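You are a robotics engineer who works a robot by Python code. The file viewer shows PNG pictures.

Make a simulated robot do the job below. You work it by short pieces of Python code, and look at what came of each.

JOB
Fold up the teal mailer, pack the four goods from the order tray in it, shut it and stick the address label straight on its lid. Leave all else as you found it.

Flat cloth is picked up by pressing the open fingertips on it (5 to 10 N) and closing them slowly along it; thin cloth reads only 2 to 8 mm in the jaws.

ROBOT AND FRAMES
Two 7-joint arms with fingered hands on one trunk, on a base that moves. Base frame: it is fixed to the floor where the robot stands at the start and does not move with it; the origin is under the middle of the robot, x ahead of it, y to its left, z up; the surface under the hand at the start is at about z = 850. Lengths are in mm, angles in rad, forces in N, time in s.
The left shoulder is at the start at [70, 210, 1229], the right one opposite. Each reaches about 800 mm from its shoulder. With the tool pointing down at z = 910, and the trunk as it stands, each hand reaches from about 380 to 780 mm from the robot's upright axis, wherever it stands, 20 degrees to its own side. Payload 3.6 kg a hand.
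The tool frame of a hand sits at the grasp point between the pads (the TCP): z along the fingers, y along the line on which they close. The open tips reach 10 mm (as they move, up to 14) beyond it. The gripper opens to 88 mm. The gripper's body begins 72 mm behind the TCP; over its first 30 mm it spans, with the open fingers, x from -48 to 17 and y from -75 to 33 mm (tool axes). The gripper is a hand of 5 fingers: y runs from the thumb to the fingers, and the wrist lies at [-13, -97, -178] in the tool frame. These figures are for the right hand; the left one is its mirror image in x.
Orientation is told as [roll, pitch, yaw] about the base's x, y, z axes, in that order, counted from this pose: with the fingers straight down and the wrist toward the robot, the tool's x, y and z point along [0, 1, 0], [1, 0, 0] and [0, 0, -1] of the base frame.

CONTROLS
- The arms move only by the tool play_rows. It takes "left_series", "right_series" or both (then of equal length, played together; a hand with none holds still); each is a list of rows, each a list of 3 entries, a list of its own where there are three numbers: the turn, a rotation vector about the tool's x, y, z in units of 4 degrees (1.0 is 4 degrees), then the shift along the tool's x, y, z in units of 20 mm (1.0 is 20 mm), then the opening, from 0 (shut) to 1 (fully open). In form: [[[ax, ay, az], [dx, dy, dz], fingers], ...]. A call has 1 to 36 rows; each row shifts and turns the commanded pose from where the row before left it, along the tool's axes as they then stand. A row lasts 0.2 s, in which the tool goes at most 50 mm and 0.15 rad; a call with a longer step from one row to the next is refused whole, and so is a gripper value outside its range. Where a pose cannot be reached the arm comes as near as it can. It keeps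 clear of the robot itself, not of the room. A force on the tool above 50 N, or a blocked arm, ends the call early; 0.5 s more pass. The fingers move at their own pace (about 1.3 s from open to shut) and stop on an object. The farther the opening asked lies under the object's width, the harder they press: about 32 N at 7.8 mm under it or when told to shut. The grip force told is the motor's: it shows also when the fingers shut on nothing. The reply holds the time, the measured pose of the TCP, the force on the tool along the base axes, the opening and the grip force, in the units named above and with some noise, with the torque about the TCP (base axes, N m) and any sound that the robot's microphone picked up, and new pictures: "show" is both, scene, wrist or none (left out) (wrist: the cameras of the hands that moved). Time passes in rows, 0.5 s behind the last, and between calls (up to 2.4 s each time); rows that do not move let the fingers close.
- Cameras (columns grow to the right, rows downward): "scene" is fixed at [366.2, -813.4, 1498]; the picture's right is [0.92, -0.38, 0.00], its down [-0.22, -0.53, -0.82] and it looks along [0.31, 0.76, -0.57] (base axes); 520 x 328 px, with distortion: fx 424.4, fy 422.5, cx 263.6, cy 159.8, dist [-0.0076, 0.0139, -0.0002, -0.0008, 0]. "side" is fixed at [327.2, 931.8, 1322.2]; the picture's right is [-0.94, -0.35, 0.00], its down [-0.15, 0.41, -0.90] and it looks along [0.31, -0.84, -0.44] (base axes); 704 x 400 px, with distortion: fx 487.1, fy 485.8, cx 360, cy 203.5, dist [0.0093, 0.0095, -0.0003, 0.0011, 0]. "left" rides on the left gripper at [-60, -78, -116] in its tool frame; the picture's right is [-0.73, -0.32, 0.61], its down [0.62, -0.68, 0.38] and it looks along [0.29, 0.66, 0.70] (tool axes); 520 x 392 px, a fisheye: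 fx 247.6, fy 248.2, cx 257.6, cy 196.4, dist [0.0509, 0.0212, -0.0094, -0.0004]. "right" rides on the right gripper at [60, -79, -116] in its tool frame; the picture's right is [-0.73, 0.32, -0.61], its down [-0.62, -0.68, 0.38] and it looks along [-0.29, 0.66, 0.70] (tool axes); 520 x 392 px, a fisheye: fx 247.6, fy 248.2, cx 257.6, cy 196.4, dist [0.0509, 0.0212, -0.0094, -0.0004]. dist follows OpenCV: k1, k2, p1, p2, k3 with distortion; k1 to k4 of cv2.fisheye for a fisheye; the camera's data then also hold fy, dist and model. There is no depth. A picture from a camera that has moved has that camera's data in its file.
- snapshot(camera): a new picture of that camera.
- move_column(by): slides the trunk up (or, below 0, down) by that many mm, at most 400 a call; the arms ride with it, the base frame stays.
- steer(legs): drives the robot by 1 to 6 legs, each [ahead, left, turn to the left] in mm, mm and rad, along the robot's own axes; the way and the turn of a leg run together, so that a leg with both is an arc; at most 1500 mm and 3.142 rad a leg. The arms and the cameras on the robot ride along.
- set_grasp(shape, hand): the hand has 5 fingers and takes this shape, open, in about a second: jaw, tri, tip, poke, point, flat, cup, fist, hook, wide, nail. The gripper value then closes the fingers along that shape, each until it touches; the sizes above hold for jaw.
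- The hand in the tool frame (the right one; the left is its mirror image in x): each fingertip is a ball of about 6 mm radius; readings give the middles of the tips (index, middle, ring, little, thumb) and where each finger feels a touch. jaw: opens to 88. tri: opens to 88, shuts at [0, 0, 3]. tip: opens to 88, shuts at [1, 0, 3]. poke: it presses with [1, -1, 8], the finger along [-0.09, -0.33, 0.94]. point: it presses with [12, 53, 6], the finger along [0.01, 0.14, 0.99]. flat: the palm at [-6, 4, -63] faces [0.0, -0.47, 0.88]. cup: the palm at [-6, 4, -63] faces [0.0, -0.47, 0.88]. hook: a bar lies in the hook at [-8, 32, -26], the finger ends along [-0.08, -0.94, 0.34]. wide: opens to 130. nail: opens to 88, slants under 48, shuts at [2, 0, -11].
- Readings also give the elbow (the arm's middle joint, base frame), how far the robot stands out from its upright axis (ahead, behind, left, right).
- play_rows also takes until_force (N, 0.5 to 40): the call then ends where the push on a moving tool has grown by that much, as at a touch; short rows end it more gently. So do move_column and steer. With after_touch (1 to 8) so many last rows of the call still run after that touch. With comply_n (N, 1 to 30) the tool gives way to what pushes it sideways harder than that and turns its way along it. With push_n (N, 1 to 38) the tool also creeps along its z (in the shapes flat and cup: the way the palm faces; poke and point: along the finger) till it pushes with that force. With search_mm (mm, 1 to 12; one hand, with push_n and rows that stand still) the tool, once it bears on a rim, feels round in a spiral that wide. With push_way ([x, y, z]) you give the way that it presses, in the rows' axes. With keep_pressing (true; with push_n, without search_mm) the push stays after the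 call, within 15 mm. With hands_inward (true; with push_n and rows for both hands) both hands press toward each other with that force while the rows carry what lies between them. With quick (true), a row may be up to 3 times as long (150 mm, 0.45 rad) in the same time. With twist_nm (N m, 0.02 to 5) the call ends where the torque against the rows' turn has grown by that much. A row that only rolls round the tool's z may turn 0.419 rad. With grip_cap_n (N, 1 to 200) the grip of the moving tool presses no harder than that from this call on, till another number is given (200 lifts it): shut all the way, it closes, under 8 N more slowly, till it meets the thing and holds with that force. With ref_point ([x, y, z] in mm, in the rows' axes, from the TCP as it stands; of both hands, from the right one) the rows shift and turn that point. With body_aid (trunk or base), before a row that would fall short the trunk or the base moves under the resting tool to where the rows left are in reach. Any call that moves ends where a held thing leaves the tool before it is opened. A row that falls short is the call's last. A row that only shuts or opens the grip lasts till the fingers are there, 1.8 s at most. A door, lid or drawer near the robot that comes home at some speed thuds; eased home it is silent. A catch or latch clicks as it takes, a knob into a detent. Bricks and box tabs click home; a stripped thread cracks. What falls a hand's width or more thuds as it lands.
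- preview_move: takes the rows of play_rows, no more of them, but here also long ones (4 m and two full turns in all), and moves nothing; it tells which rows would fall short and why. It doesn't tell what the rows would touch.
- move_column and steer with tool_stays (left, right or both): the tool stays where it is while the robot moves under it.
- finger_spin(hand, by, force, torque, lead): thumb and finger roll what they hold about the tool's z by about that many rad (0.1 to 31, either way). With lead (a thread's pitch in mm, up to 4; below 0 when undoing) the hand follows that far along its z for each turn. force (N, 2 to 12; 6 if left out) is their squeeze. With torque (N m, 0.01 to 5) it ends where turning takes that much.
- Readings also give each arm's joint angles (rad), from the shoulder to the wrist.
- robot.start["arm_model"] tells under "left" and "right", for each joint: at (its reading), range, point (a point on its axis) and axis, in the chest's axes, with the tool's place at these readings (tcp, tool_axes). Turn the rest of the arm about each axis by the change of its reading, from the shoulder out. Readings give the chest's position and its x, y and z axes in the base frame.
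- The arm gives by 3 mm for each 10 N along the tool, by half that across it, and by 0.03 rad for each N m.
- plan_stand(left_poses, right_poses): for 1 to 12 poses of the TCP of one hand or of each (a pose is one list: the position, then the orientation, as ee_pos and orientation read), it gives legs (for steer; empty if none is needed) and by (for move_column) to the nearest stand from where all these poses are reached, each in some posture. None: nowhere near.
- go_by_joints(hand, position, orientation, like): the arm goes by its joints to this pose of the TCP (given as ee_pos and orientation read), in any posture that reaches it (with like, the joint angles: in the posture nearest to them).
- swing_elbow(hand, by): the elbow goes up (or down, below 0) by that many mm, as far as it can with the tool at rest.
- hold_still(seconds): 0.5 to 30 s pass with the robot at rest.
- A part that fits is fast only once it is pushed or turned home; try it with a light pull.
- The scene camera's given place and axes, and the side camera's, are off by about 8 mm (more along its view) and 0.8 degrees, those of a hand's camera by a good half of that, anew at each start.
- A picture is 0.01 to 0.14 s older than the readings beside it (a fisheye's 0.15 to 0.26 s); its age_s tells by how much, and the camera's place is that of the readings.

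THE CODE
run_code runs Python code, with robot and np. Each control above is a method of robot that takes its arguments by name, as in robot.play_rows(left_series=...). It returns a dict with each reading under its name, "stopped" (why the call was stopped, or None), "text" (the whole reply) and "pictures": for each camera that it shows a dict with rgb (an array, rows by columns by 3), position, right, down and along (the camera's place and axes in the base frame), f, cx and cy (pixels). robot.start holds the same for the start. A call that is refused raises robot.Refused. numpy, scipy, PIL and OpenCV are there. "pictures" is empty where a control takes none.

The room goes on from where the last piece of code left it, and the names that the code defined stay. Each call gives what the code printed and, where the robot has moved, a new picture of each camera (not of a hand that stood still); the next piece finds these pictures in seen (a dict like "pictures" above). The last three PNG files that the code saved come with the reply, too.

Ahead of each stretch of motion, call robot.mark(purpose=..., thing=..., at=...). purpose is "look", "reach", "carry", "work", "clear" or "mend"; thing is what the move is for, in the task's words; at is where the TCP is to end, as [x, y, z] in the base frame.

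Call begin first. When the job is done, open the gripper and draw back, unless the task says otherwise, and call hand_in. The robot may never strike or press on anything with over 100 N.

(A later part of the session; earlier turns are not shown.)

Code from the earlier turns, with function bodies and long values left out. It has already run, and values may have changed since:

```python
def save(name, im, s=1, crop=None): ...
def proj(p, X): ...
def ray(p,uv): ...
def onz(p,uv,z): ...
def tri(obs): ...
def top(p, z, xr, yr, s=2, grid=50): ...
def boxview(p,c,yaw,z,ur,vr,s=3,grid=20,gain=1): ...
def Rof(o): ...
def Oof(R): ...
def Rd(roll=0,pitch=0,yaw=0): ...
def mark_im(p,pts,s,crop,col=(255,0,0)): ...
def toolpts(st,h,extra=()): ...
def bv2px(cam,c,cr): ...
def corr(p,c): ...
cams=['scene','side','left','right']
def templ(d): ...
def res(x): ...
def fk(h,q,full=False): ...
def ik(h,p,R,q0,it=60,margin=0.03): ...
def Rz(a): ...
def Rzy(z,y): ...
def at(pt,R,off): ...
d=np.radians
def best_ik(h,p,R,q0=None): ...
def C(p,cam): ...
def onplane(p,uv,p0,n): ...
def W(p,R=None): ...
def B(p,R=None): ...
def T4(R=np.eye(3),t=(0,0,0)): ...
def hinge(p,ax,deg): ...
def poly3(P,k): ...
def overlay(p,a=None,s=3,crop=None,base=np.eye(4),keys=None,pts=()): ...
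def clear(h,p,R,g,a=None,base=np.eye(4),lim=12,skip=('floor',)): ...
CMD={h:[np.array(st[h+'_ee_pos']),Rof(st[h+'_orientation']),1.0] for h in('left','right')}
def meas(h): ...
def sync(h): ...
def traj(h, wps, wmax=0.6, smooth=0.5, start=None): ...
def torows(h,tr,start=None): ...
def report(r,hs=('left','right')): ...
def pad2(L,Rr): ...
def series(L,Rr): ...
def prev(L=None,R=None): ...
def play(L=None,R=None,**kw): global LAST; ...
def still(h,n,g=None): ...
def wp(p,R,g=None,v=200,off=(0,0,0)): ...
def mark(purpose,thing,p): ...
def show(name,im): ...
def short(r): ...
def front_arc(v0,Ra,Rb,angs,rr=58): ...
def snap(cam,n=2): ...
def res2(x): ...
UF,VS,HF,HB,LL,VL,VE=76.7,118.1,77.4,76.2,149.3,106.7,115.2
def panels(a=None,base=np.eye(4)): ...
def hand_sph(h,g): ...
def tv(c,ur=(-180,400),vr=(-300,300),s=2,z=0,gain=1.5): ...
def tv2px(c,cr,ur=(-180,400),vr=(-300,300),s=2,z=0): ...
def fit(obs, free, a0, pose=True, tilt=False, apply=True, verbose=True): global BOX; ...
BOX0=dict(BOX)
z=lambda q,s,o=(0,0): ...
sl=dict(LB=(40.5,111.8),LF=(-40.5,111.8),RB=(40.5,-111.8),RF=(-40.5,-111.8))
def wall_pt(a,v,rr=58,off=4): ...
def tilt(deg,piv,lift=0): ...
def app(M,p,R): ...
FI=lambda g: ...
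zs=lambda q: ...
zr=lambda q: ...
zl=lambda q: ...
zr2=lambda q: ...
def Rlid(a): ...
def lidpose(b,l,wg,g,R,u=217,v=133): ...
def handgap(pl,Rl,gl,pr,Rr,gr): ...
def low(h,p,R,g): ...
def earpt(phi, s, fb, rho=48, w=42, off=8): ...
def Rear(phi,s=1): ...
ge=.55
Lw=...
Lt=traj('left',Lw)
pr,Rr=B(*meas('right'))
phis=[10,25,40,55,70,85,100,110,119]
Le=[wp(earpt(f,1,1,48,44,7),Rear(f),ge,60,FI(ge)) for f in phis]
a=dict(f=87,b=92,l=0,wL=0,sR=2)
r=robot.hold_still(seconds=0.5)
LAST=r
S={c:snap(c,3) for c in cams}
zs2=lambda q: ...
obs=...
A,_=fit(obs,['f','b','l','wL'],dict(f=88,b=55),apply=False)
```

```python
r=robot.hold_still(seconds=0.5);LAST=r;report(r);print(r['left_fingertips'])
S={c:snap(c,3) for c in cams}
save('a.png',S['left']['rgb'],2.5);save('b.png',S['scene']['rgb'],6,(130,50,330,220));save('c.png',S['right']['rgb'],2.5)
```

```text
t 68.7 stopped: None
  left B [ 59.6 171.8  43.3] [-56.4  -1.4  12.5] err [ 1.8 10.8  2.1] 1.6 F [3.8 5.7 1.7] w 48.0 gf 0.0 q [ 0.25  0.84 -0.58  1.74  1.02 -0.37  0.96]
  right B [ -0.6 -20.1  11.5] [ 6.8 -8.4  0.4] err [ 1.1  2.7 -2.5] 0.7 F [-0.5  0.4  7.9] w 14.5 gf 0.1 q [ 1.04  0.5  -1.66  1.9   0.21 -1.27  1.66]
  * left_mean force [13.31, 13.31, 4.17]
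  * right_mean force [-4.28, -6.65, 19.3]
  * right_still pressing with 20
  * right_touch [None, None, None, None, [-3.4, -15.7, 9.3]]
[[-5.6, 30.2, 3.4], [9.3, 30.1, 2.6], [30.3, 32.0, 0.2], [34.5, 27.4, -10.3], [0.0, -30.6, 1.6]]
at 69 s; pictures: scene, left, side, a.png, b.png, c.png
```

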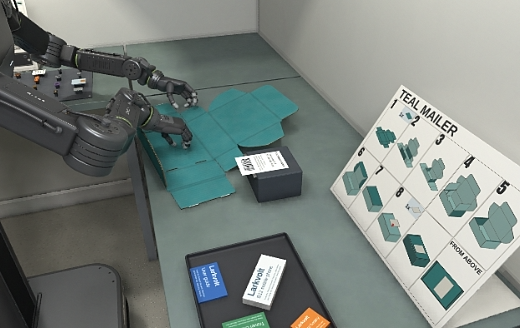

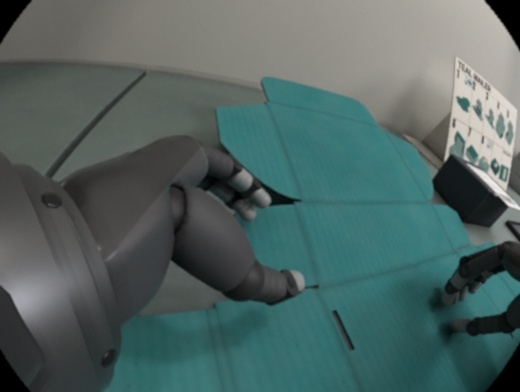

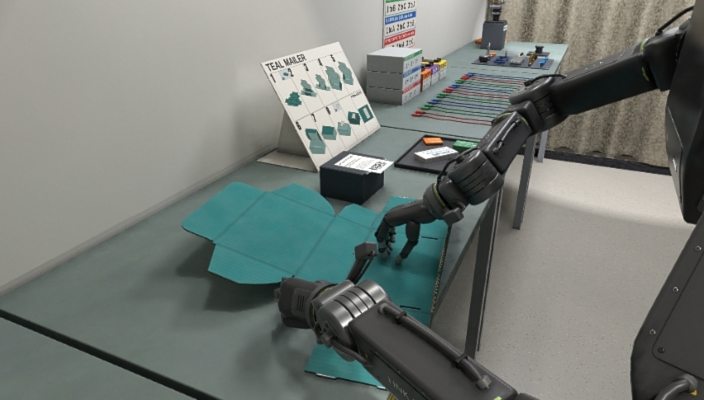

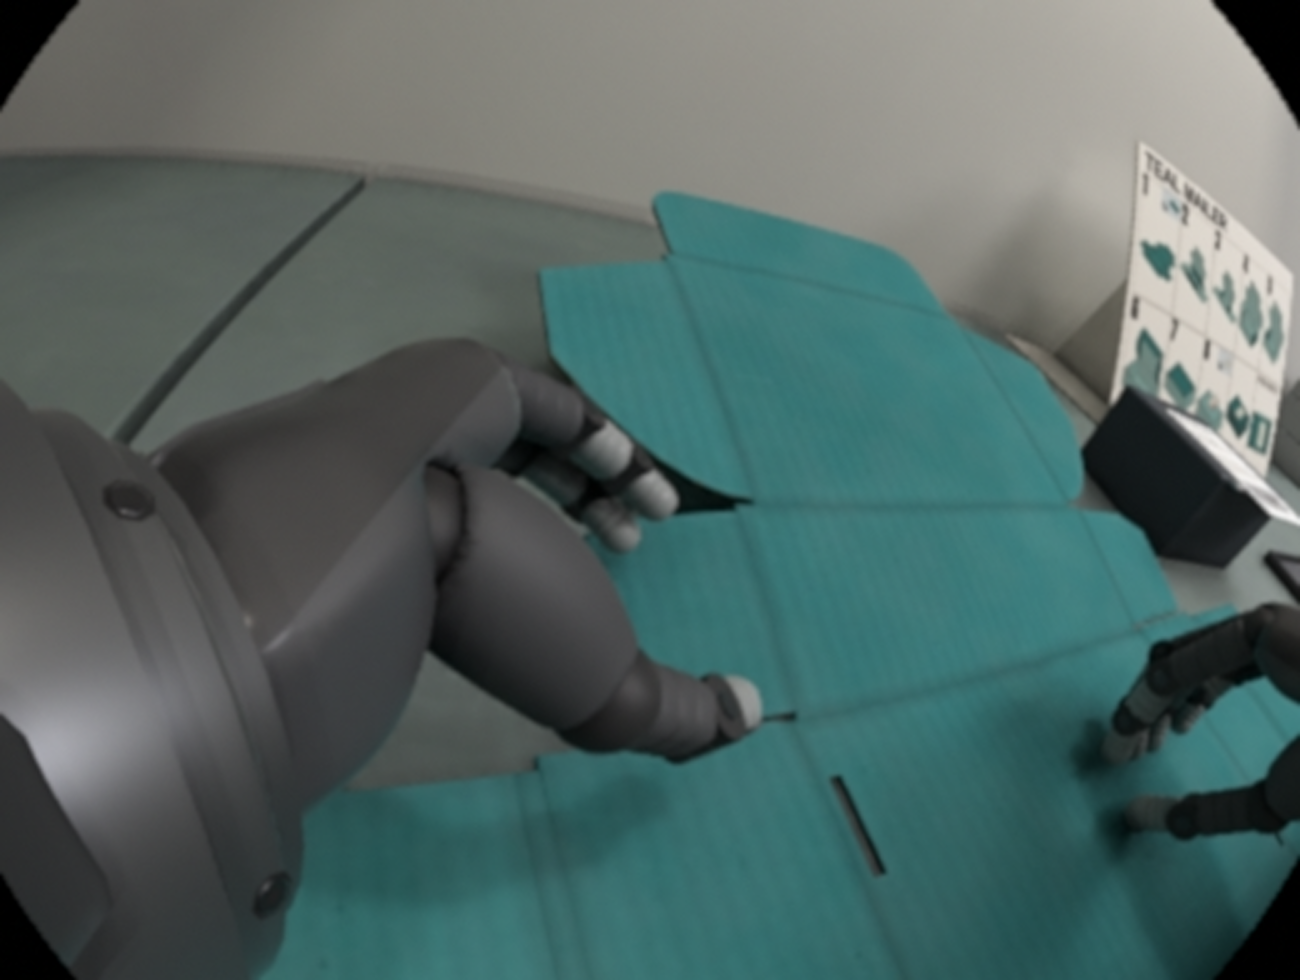

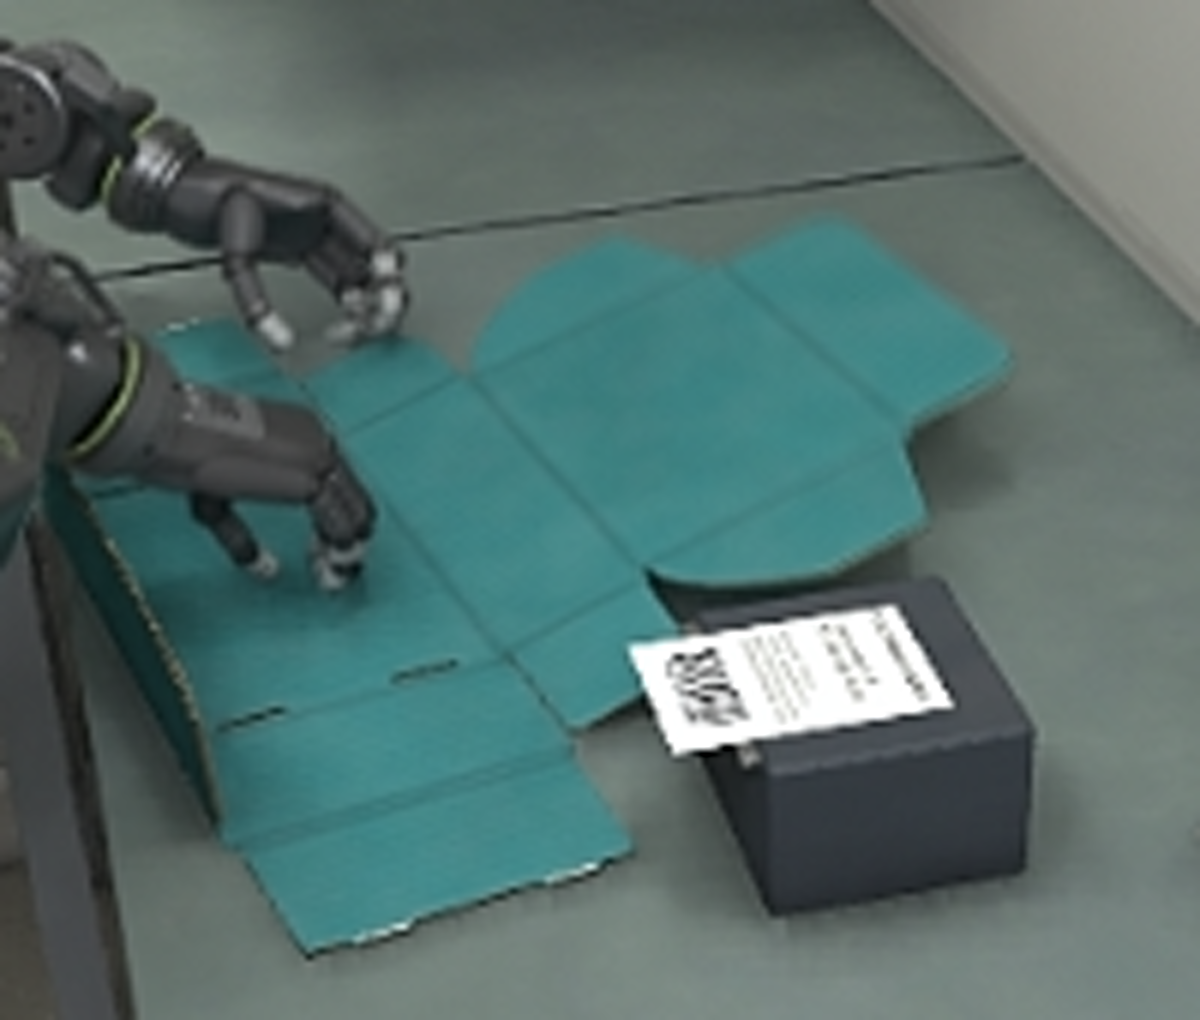

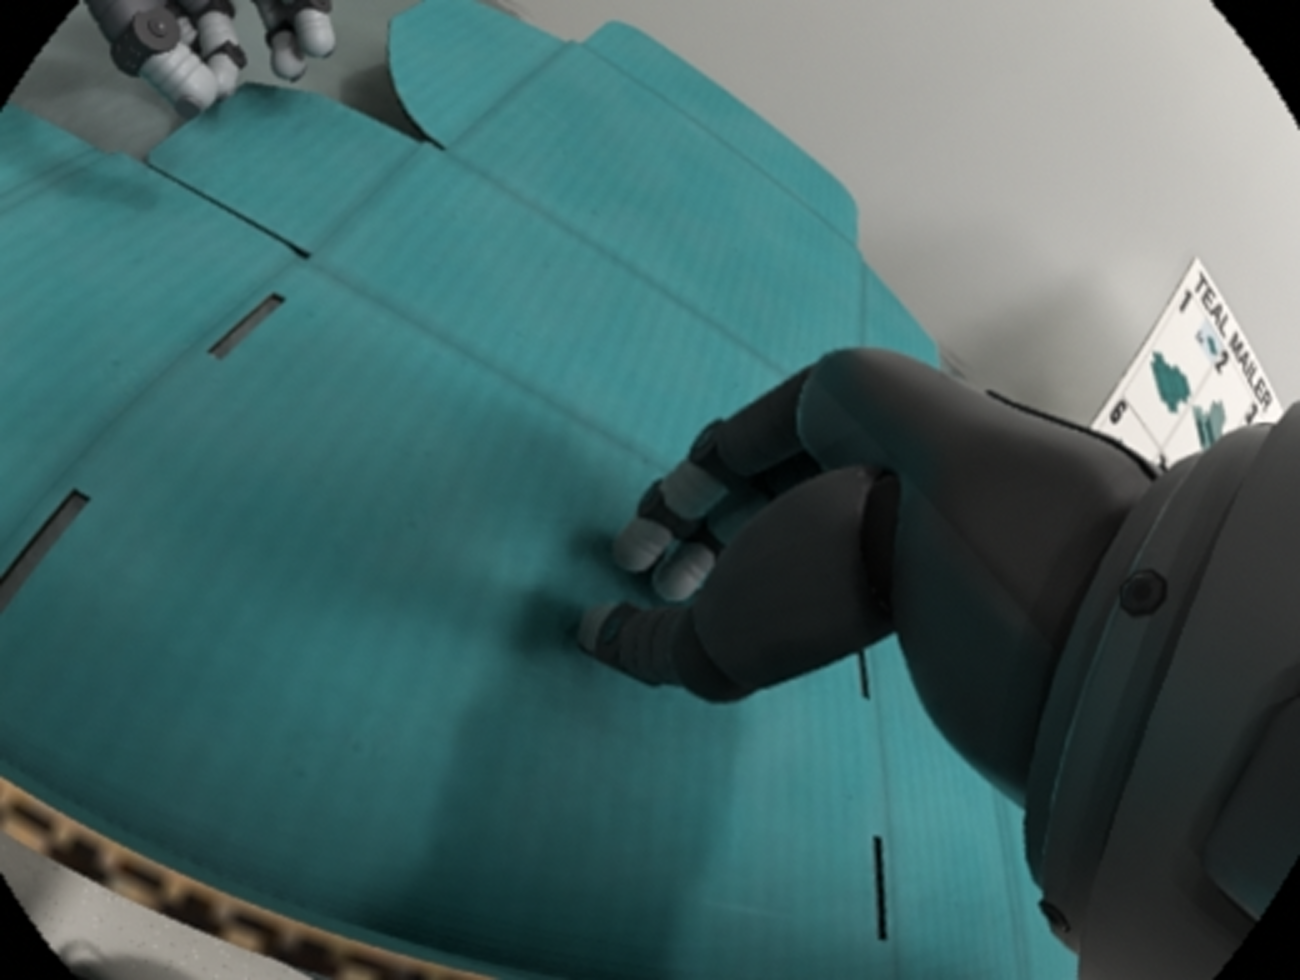

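```python
pl0,Rl0=B(CMD['left'][0],CMD['left'][1])
Lt=traj('left',[wp(pl0+[14,40,14],Rl0,.55,80)],smooth=0)
mark('mend','teal mailer: free the left fingers from the ear',Lt[-1][0])
r=play(Lt+[Lt[-1]]*3);report(r,['right'])
S={c:snap(c,3) for c in cams}
save('a.png',S['left']['rgb'],2.5);save('b.png',S['scene']['rgb'],6,(130,50,330,220));save('c.png',S['right']['rgb'],2.5)
```

```text
t 71.2 stopped: None
  left B [ 71.3 202.1  53.7] [-57.4   0.   11.9] err [-0.5  1.1 -1.5] 0.4 F [-0.9 -0.4  1.3] w 47.5 gf 0.2 q [ 0.34  0.93 -0.66  1.66  1.38 -0.33  0.73]
  * left_mean force [0.02, 0.14, 0.15]
  * right_mean force [-4.77, 2.22, 20.76]
  * right_still pressing with 20
  * right_touch [None, None, None, None, [-3.7, -14.3, 8.7]]
t 71.2 stopped: None
  right B [ -1.1 -17.6  12.5] [ 7.2 -8.8  0.1] err [ 0.7  5.3 -1.5] 0.2 F [-4.5  3.3 20.8] w 13.9 gf 0.0 q [ 1.03  0.48 -1.65  1.89  0.19 -1.27  1.67]
  * left_mean force [0.02, 0.14, 0.15]
  * right_mean force [-4.77, 2.22, 20.76]
  * right_still pressing with 20
  * right_touch [None, None, None, None, [-3.7, -14.3, 8.7]]
at 71 s; pictures: scene, right, left, side, a.png, b.png, c.png
```

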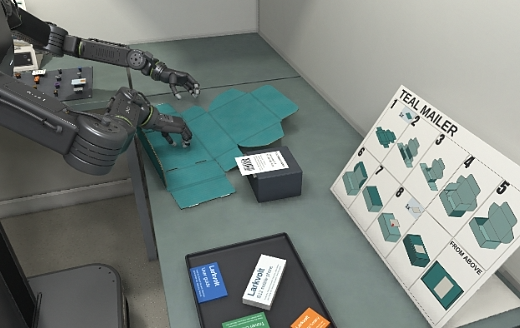

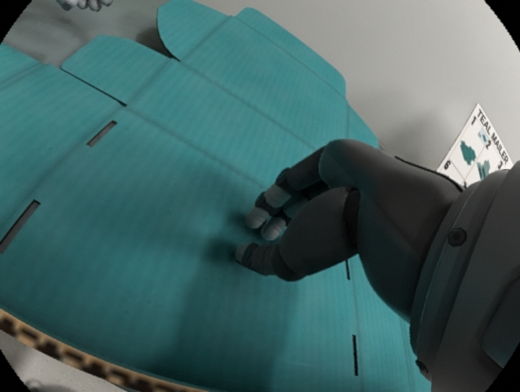

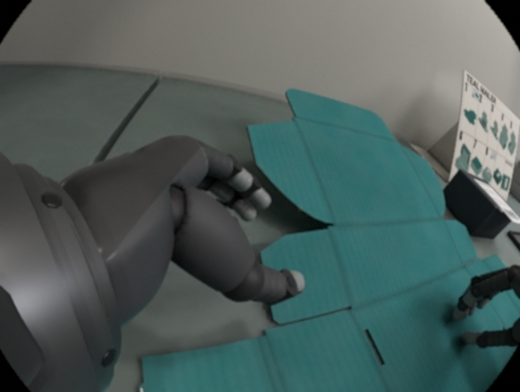

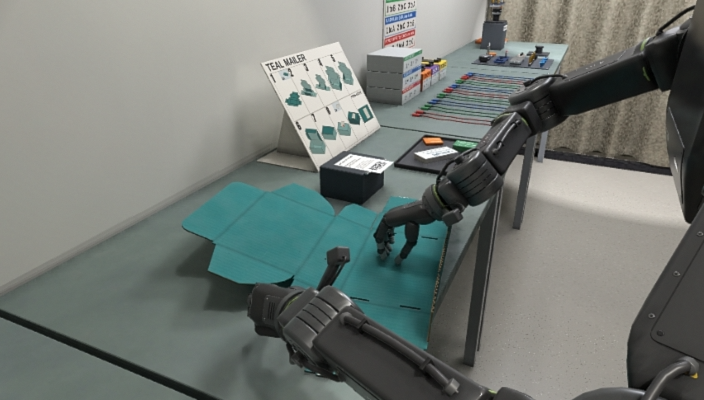

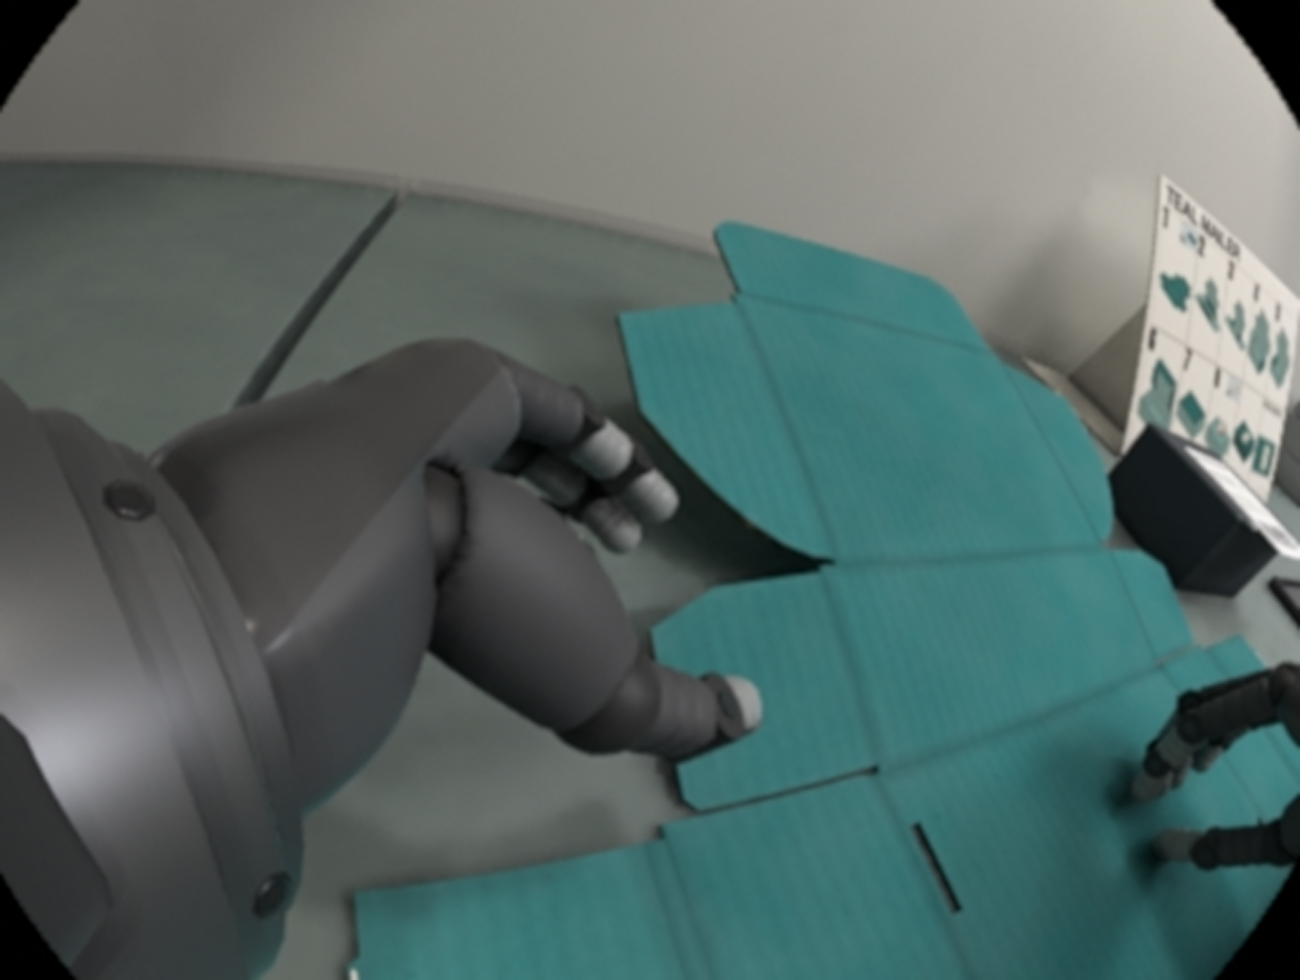

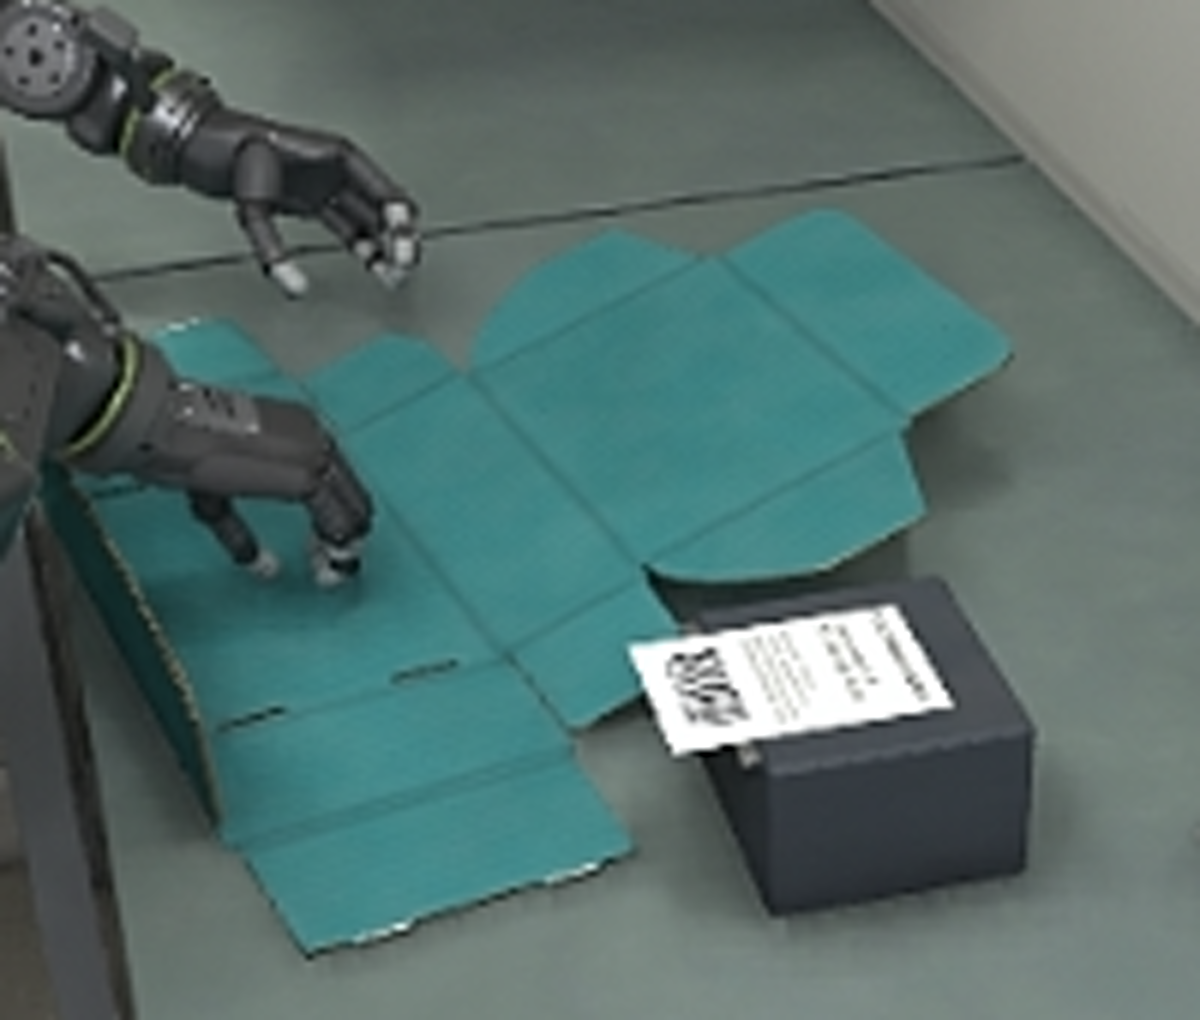

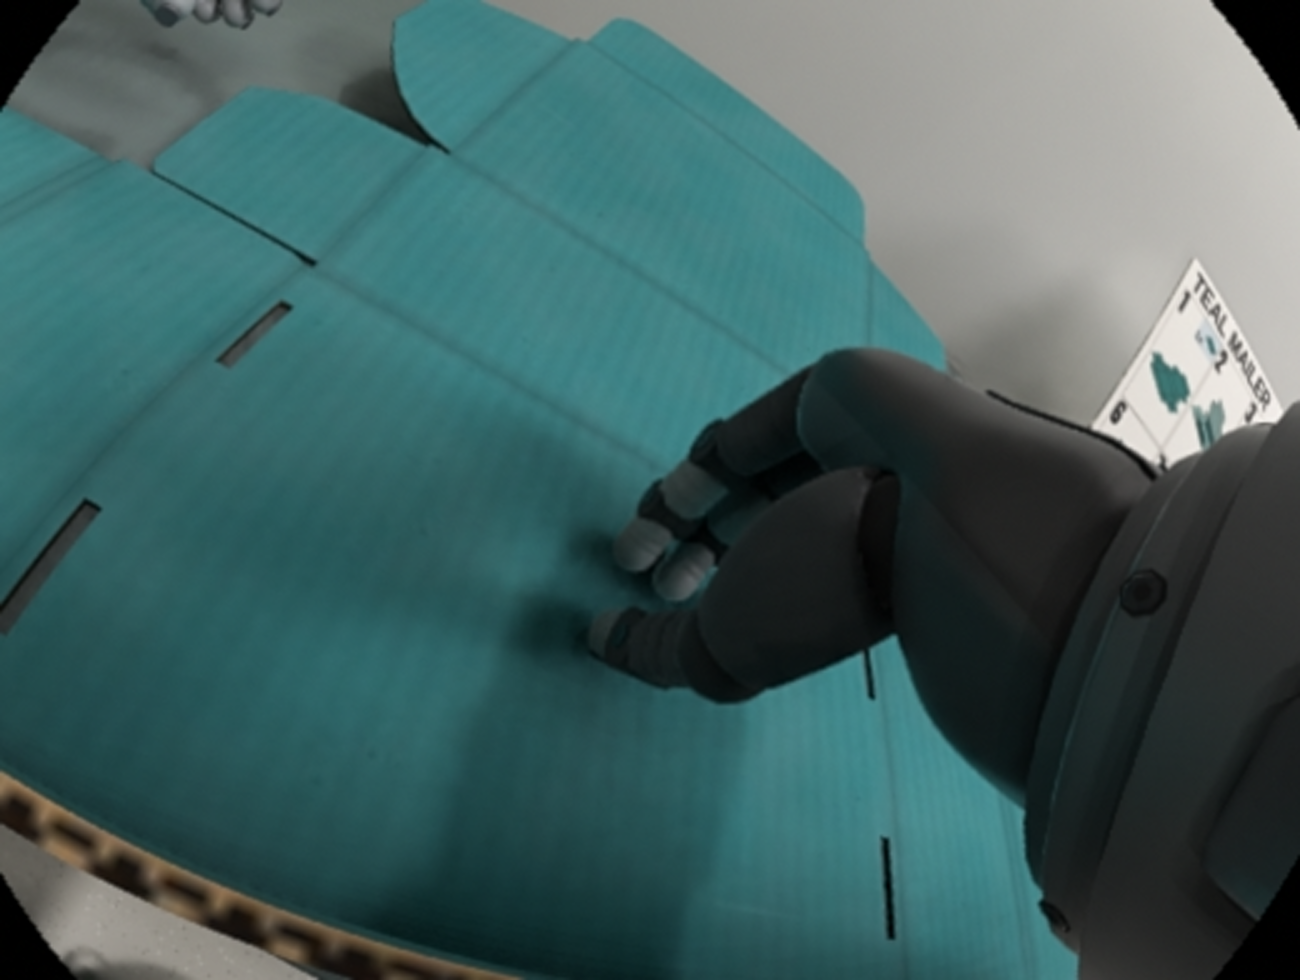

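```python
obs=[('scene','floor',sl['RB'],zs((426,671))),('scene','floor',sl['RF'],zs((252,719))),('scene','lid',(302.2,106.7),zs((713,257))),('scene','lid',(152.9,-106.7),zs((647,567))),('scene','wL',(271.9,175),zs((621,230))),('scene','iR',(70.2,-277.5),zs((636,847))),('scene','iR',(-70.2,-277.5),zs((307,951))),
('right','floor',sl['LB'],zr2((255,335))),('right','floor',sl['LF'],zr2((47,565))),('right','floor',sl['RF'],zr2((888,888))),('right','lid',(152.9,106.7),zr2((448,152))),('right','lid',(302.2,106.7),zr2((578,39))),('right','front',((-UF-HF,100),(-UF-HF,-100)),zr2((200,868))),
('left','lid',(152.9,106.7),zr2((833,563))),('left','lid',(302.2,106.7),zr2((732,298))),('left','wL',(271.9,175),zr2((620,317))),('left','floor',sl['LB'],zr2((938,868))),('left','ebL',(135,187),zr2((652,632))),('left','iL',(70.2,277.5),zr2((356,893)))]
A,_=fit(obs,['f','b','l','wL','ebL','sR','sL'],dict(f=88,b=22))
show('a.png',overlay(C(S['side'],'side'),A,4,(170,150,500,400)));show('b.png',overlay(C(S['scene'],'scene'),A,6,(110,50,330,220)))
print(B(*meas('right'))[0],np.degrees(Oof(B(*meas('right'))[1])))
def table_edge(): 
    o=dict(BOX0);X=o['c']+np.array([[-122,v,0] for v in(-300,0,300)])@Rz(o['yaw']).T;return B(X)
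print(table_edge())
```

```text
shift [-13.7 -13.5   0.    0.    0.    8.9] {'f': 89.8, 'b': 17.4, 'l': -2.6, 'wL': 0.7, 'ebL': -2.3, 'sR': 1.7, 'sL': -0.1} res [ 0.7  0.3  0.9  0.3  0.7 -0.1 -0.7 -0.1 -0.9  0.2  1.2 -0.1  1.1 -0.1  0.   0.2 -1.6  1.1  0.3  1.7  0.6  2.2  0.3  1.2 -0.   1.7  0.2 -0.3 -1.3
 -2.2 -0.4 -1.6 -2.3 -1.  -1.1 -0.   0. ]
BOX [523.39 224.03 852.8 ] 5.824685458121271
[11.86 -5.96 12.5 ] [ 7.16 -8.82 -8.86]
[[-145.3  -266.32    0.  ]
 [ -89.83   28.51    0.  ]
 [ -34.36  323.34    0.  ]]
at 71 s; pictures: a.png, b.png
```

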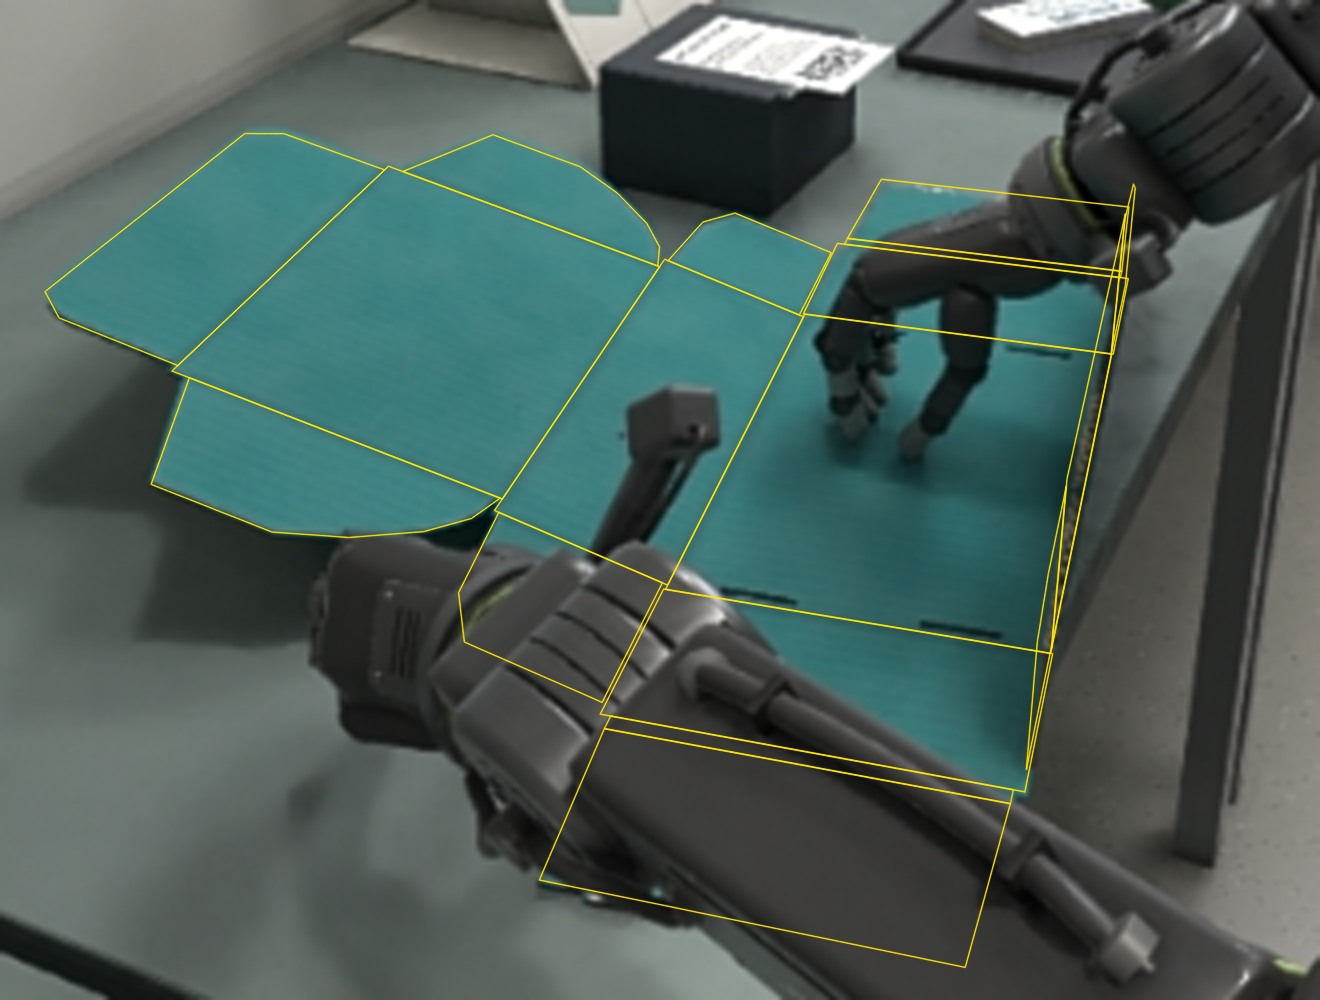

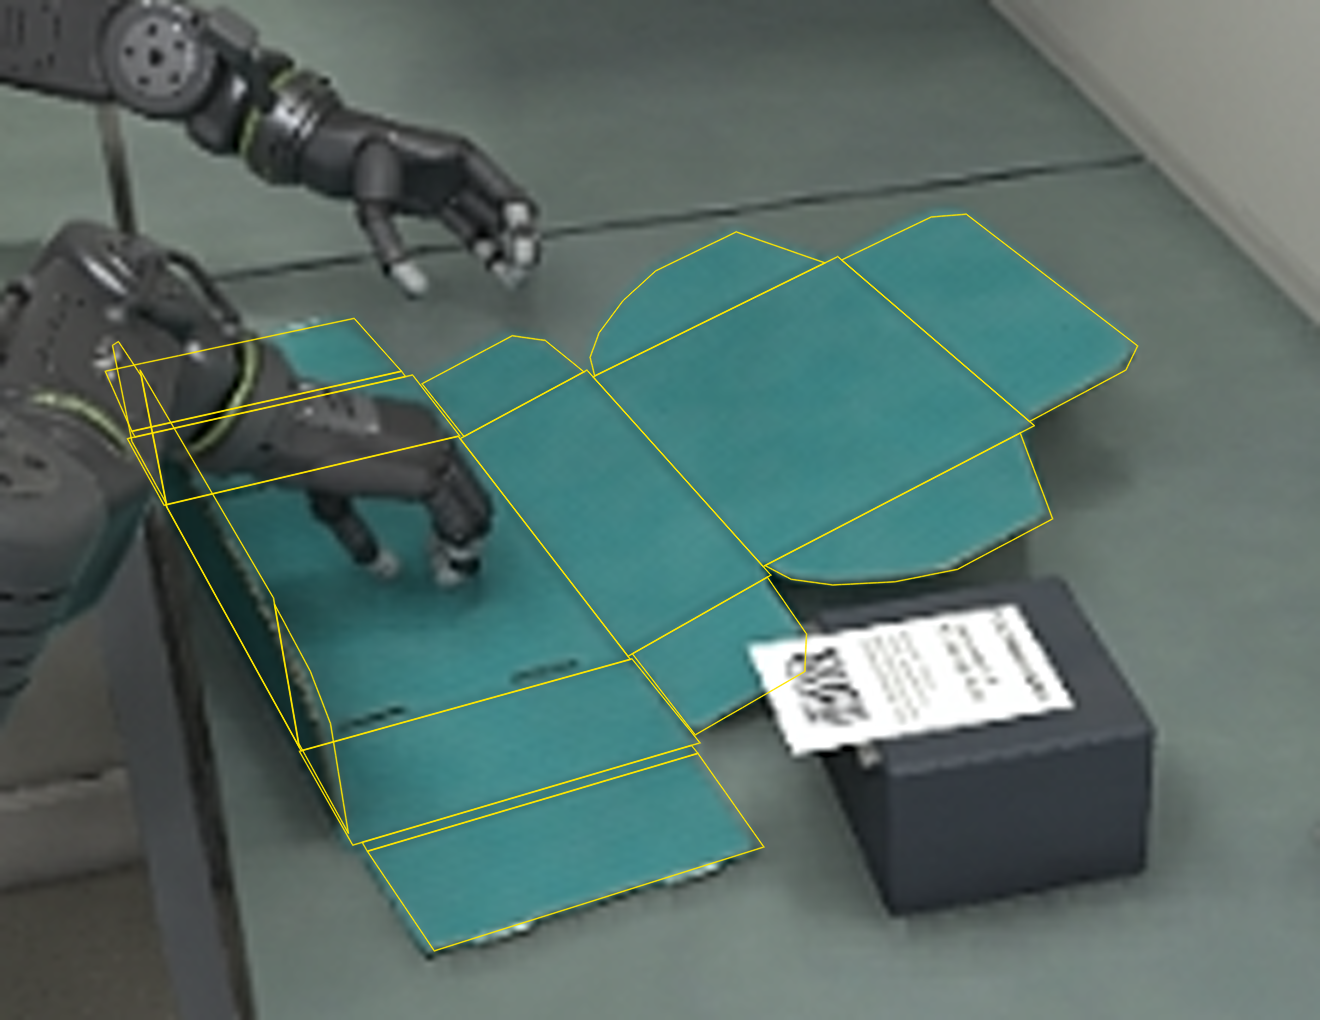

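```python
A=dict(f=88,b=17.4,l=-2.6,wL=0.7,ebL=-2,sR=1.7)
Rw0=Rzy((.18,-.98,-.03),(0.45,0,-1))
gw=.55
M=panels(A)['wL'][0];pt=M[:3,:3]@np.array([212,133,-13.])+M[:3,3];print(pt)
Lw=[wp((170,215,50),Rzy((.2,-.9,-.3),(.85,0,-.5)),gw,150,FI(gw)),wp(pt+[-10,65,3],Rw0,gw,150,FI(gw)),wp(pt,Rw0,gw,70,FI(gw))]
Lt=traj('left',Lw,wmax=.7)
for p,R,g in Lt: print(B(p).round(0),clear('left',*B(p,R),g,A,lim=10,skip=()),low('left',*B(p,R),g))
# right: commanded pose is about 10 mm under the measured one while it presses
prm,Rrm=B(*meas('right'));Rh=Rd(7,-9,0)
for u in(-2,-8,-12): print(u,[clear('right',np.array([u,-15,12.]),Rd(7,pt_,0),.16,dict(f=88,b=122,l=5),lim=15) for pt_ in(-9,-5)])
prev(Lt)
```

```text
[209.79 133.16  25.63]
[121. 200.  56.] {} 24
[126. 202.  57.] {} 21
[131. 204.  57.] {} 18
[136. 206.  58.] {} 16
[142. 208.  59.] {} 14
[149. 206.  58.] {} 11
[156. 204.  57.] {} 9
[164. 202.  57.] {} 7
[171. 200.  56.] {} 5
[178. 198.  55.] {} 2
[184. 191.  54.] {} 0
[186. 178.  53.] {'wL': ('index', 6.8)} -1
[188. 165.  53.] {'wL': ('index', 2.6)} -1
[190. 152.  52.] {'wL': ('index', 3.6)} -2
[192. 139.  51.] {'wL': ('index', 4.5)} -2
[193. 132.  51.] {'wL': ('index', 5.0)} -3
-2 [{'front': ('flange', 9.3), 'back': ('index', 9.1), 'lid': ('index', 1.0)}, {'front': ('flange', 13.8), 'back': ('middle', 6.3), 'lid': ('index', -1.9), 'tuck': ('wrist', 1.7)}]
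-8 [{'front': ('palm', 9.5), 'back': ('index', 14.7), 'lid': ('index', 5.8)}, {'front': ('flange', 14.7), 'back': ('middle', 12.3), 'lid': ('index', 2.9), 'tuck': ('wrist', 6.5)}]
-12 [{'front': ('palm', 6.9), 'lid': ('index', 9.0)}, {'front': ('palm', 13.5), 'lid': ('index', 6.1), 'tuck': ('wrist', 9.7)}]
preview 16 0 every row is in reach
left fingertips at the last pose, as now bent (base frame): [[719.0, 378.0, 878.0], [706.0, 375.0, 872.0], [693.0, 374.0, 867.0], [680.0, 381.0, 860.0], [691.0, 369.0, 932.0]]
at 71 s; pictures: scene, side
```

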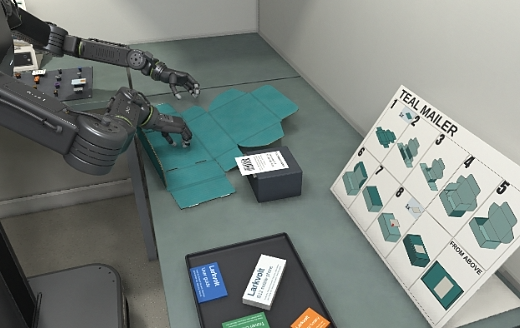

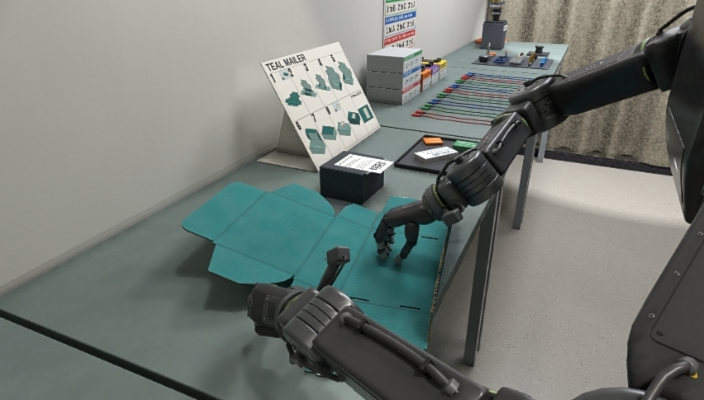

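```python
Rw0=Rzy((.18,-.98,-.03),(0.28,0,-1));pt=M[:3,:3]@np.array([212,133,-12.])+M[:3,3]
Lw=[wp((170,215,50),Rzy((.2,-.9,-.3),(.8,0,-.6)),gw,150,FI(gw)),wp(pt+[-10,65,2],Rw0,gw,150,FI(gw)),wp(pt,Rw0,gw,70,FI(gw))]
Lt=traj('left',Lw,wmax=.7)
print([(low('left',*B(p,R),g),clear('left',*B(p,R),g,A,lim=3,skip=())) for p,R,g in Lt[8:]])
# the right hand's commanded pose: measured pose plus the give under 20 N
def sync_pressed(h,give=9.5):
    p,R=meas(h);CMD[h][0]=p+R[:,2]*give;CMD[h][1]=R
sync_pressed('right',8)
Rh=Rd(7,-7,0)
Rt=traj('right',[wp(prm+[0,0,10],Rrm,.16,60),wp((-17,-15,22),Rh,.16,60)])
r=prev(Lt,Rt)
if 'every row' in r['text']:
    mark('mend','teal mailer: left fingers under the lid wing again',Lt[-1][0])
    r=play(Lt,Rt)
    S={c:snap(c,2) for c in cams}
    show('a.png',overlay(C(S['right'],'right'),A,2.5));show('b.png',overlay(C(S['scene'],'scene'),A,6,(110,50,330,220)))
```

```text
[(10, {}), (7, {}), (5, {}), (4, {}), (3, {}), (3, {'wL': ('index', 2.1)}), (2, {'wL': ('index', 2.9)}), (2, {}), (2, {})]
preview 17 6 every row is in reach
left fingertips at the last pose, as now bent (base frame): [[718.0, 378.0, 879.0], [705.0, 374.0, 875.0], [692.0, 373.0, 871.0], [677.0, 380.0, 866.0], [698.0, 371.0, 936.0]]
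right fingertips at the last pose, as now bent (base frame): [[521.0, 210.0, 873.0], [522.0, 196.0, 871.0], [525.0, 182.0, 872.0], [526.0, 169.0, 881.0], [496.0, 203.0, 869.0]]
t 75.8 stopped: None
  left B [197.4 132.1  52.3] [-84.4  74.4  15.8] err [ 0.8 -0.4 -1.9] 0.3 F [0.6 0.2 0.8] w 48.1 gf 0.2 q [ 0.65  0.51 -0.52  1.13  1.47 -0.99  1.74]
  right B [-18.  -17.8  20.7] [ 6.9 -7.2 -0.1] err [-1.  -2.8 -1.3] 0.3 F [-0.9 -0.8  0.5] w 14.9 gf 0.0 q [ 1.05  0.61 -1.67  2.04  0.23 -1.19  1.56]
at 76 s; pictures: scene, right, left, side, a.png, b.png
```

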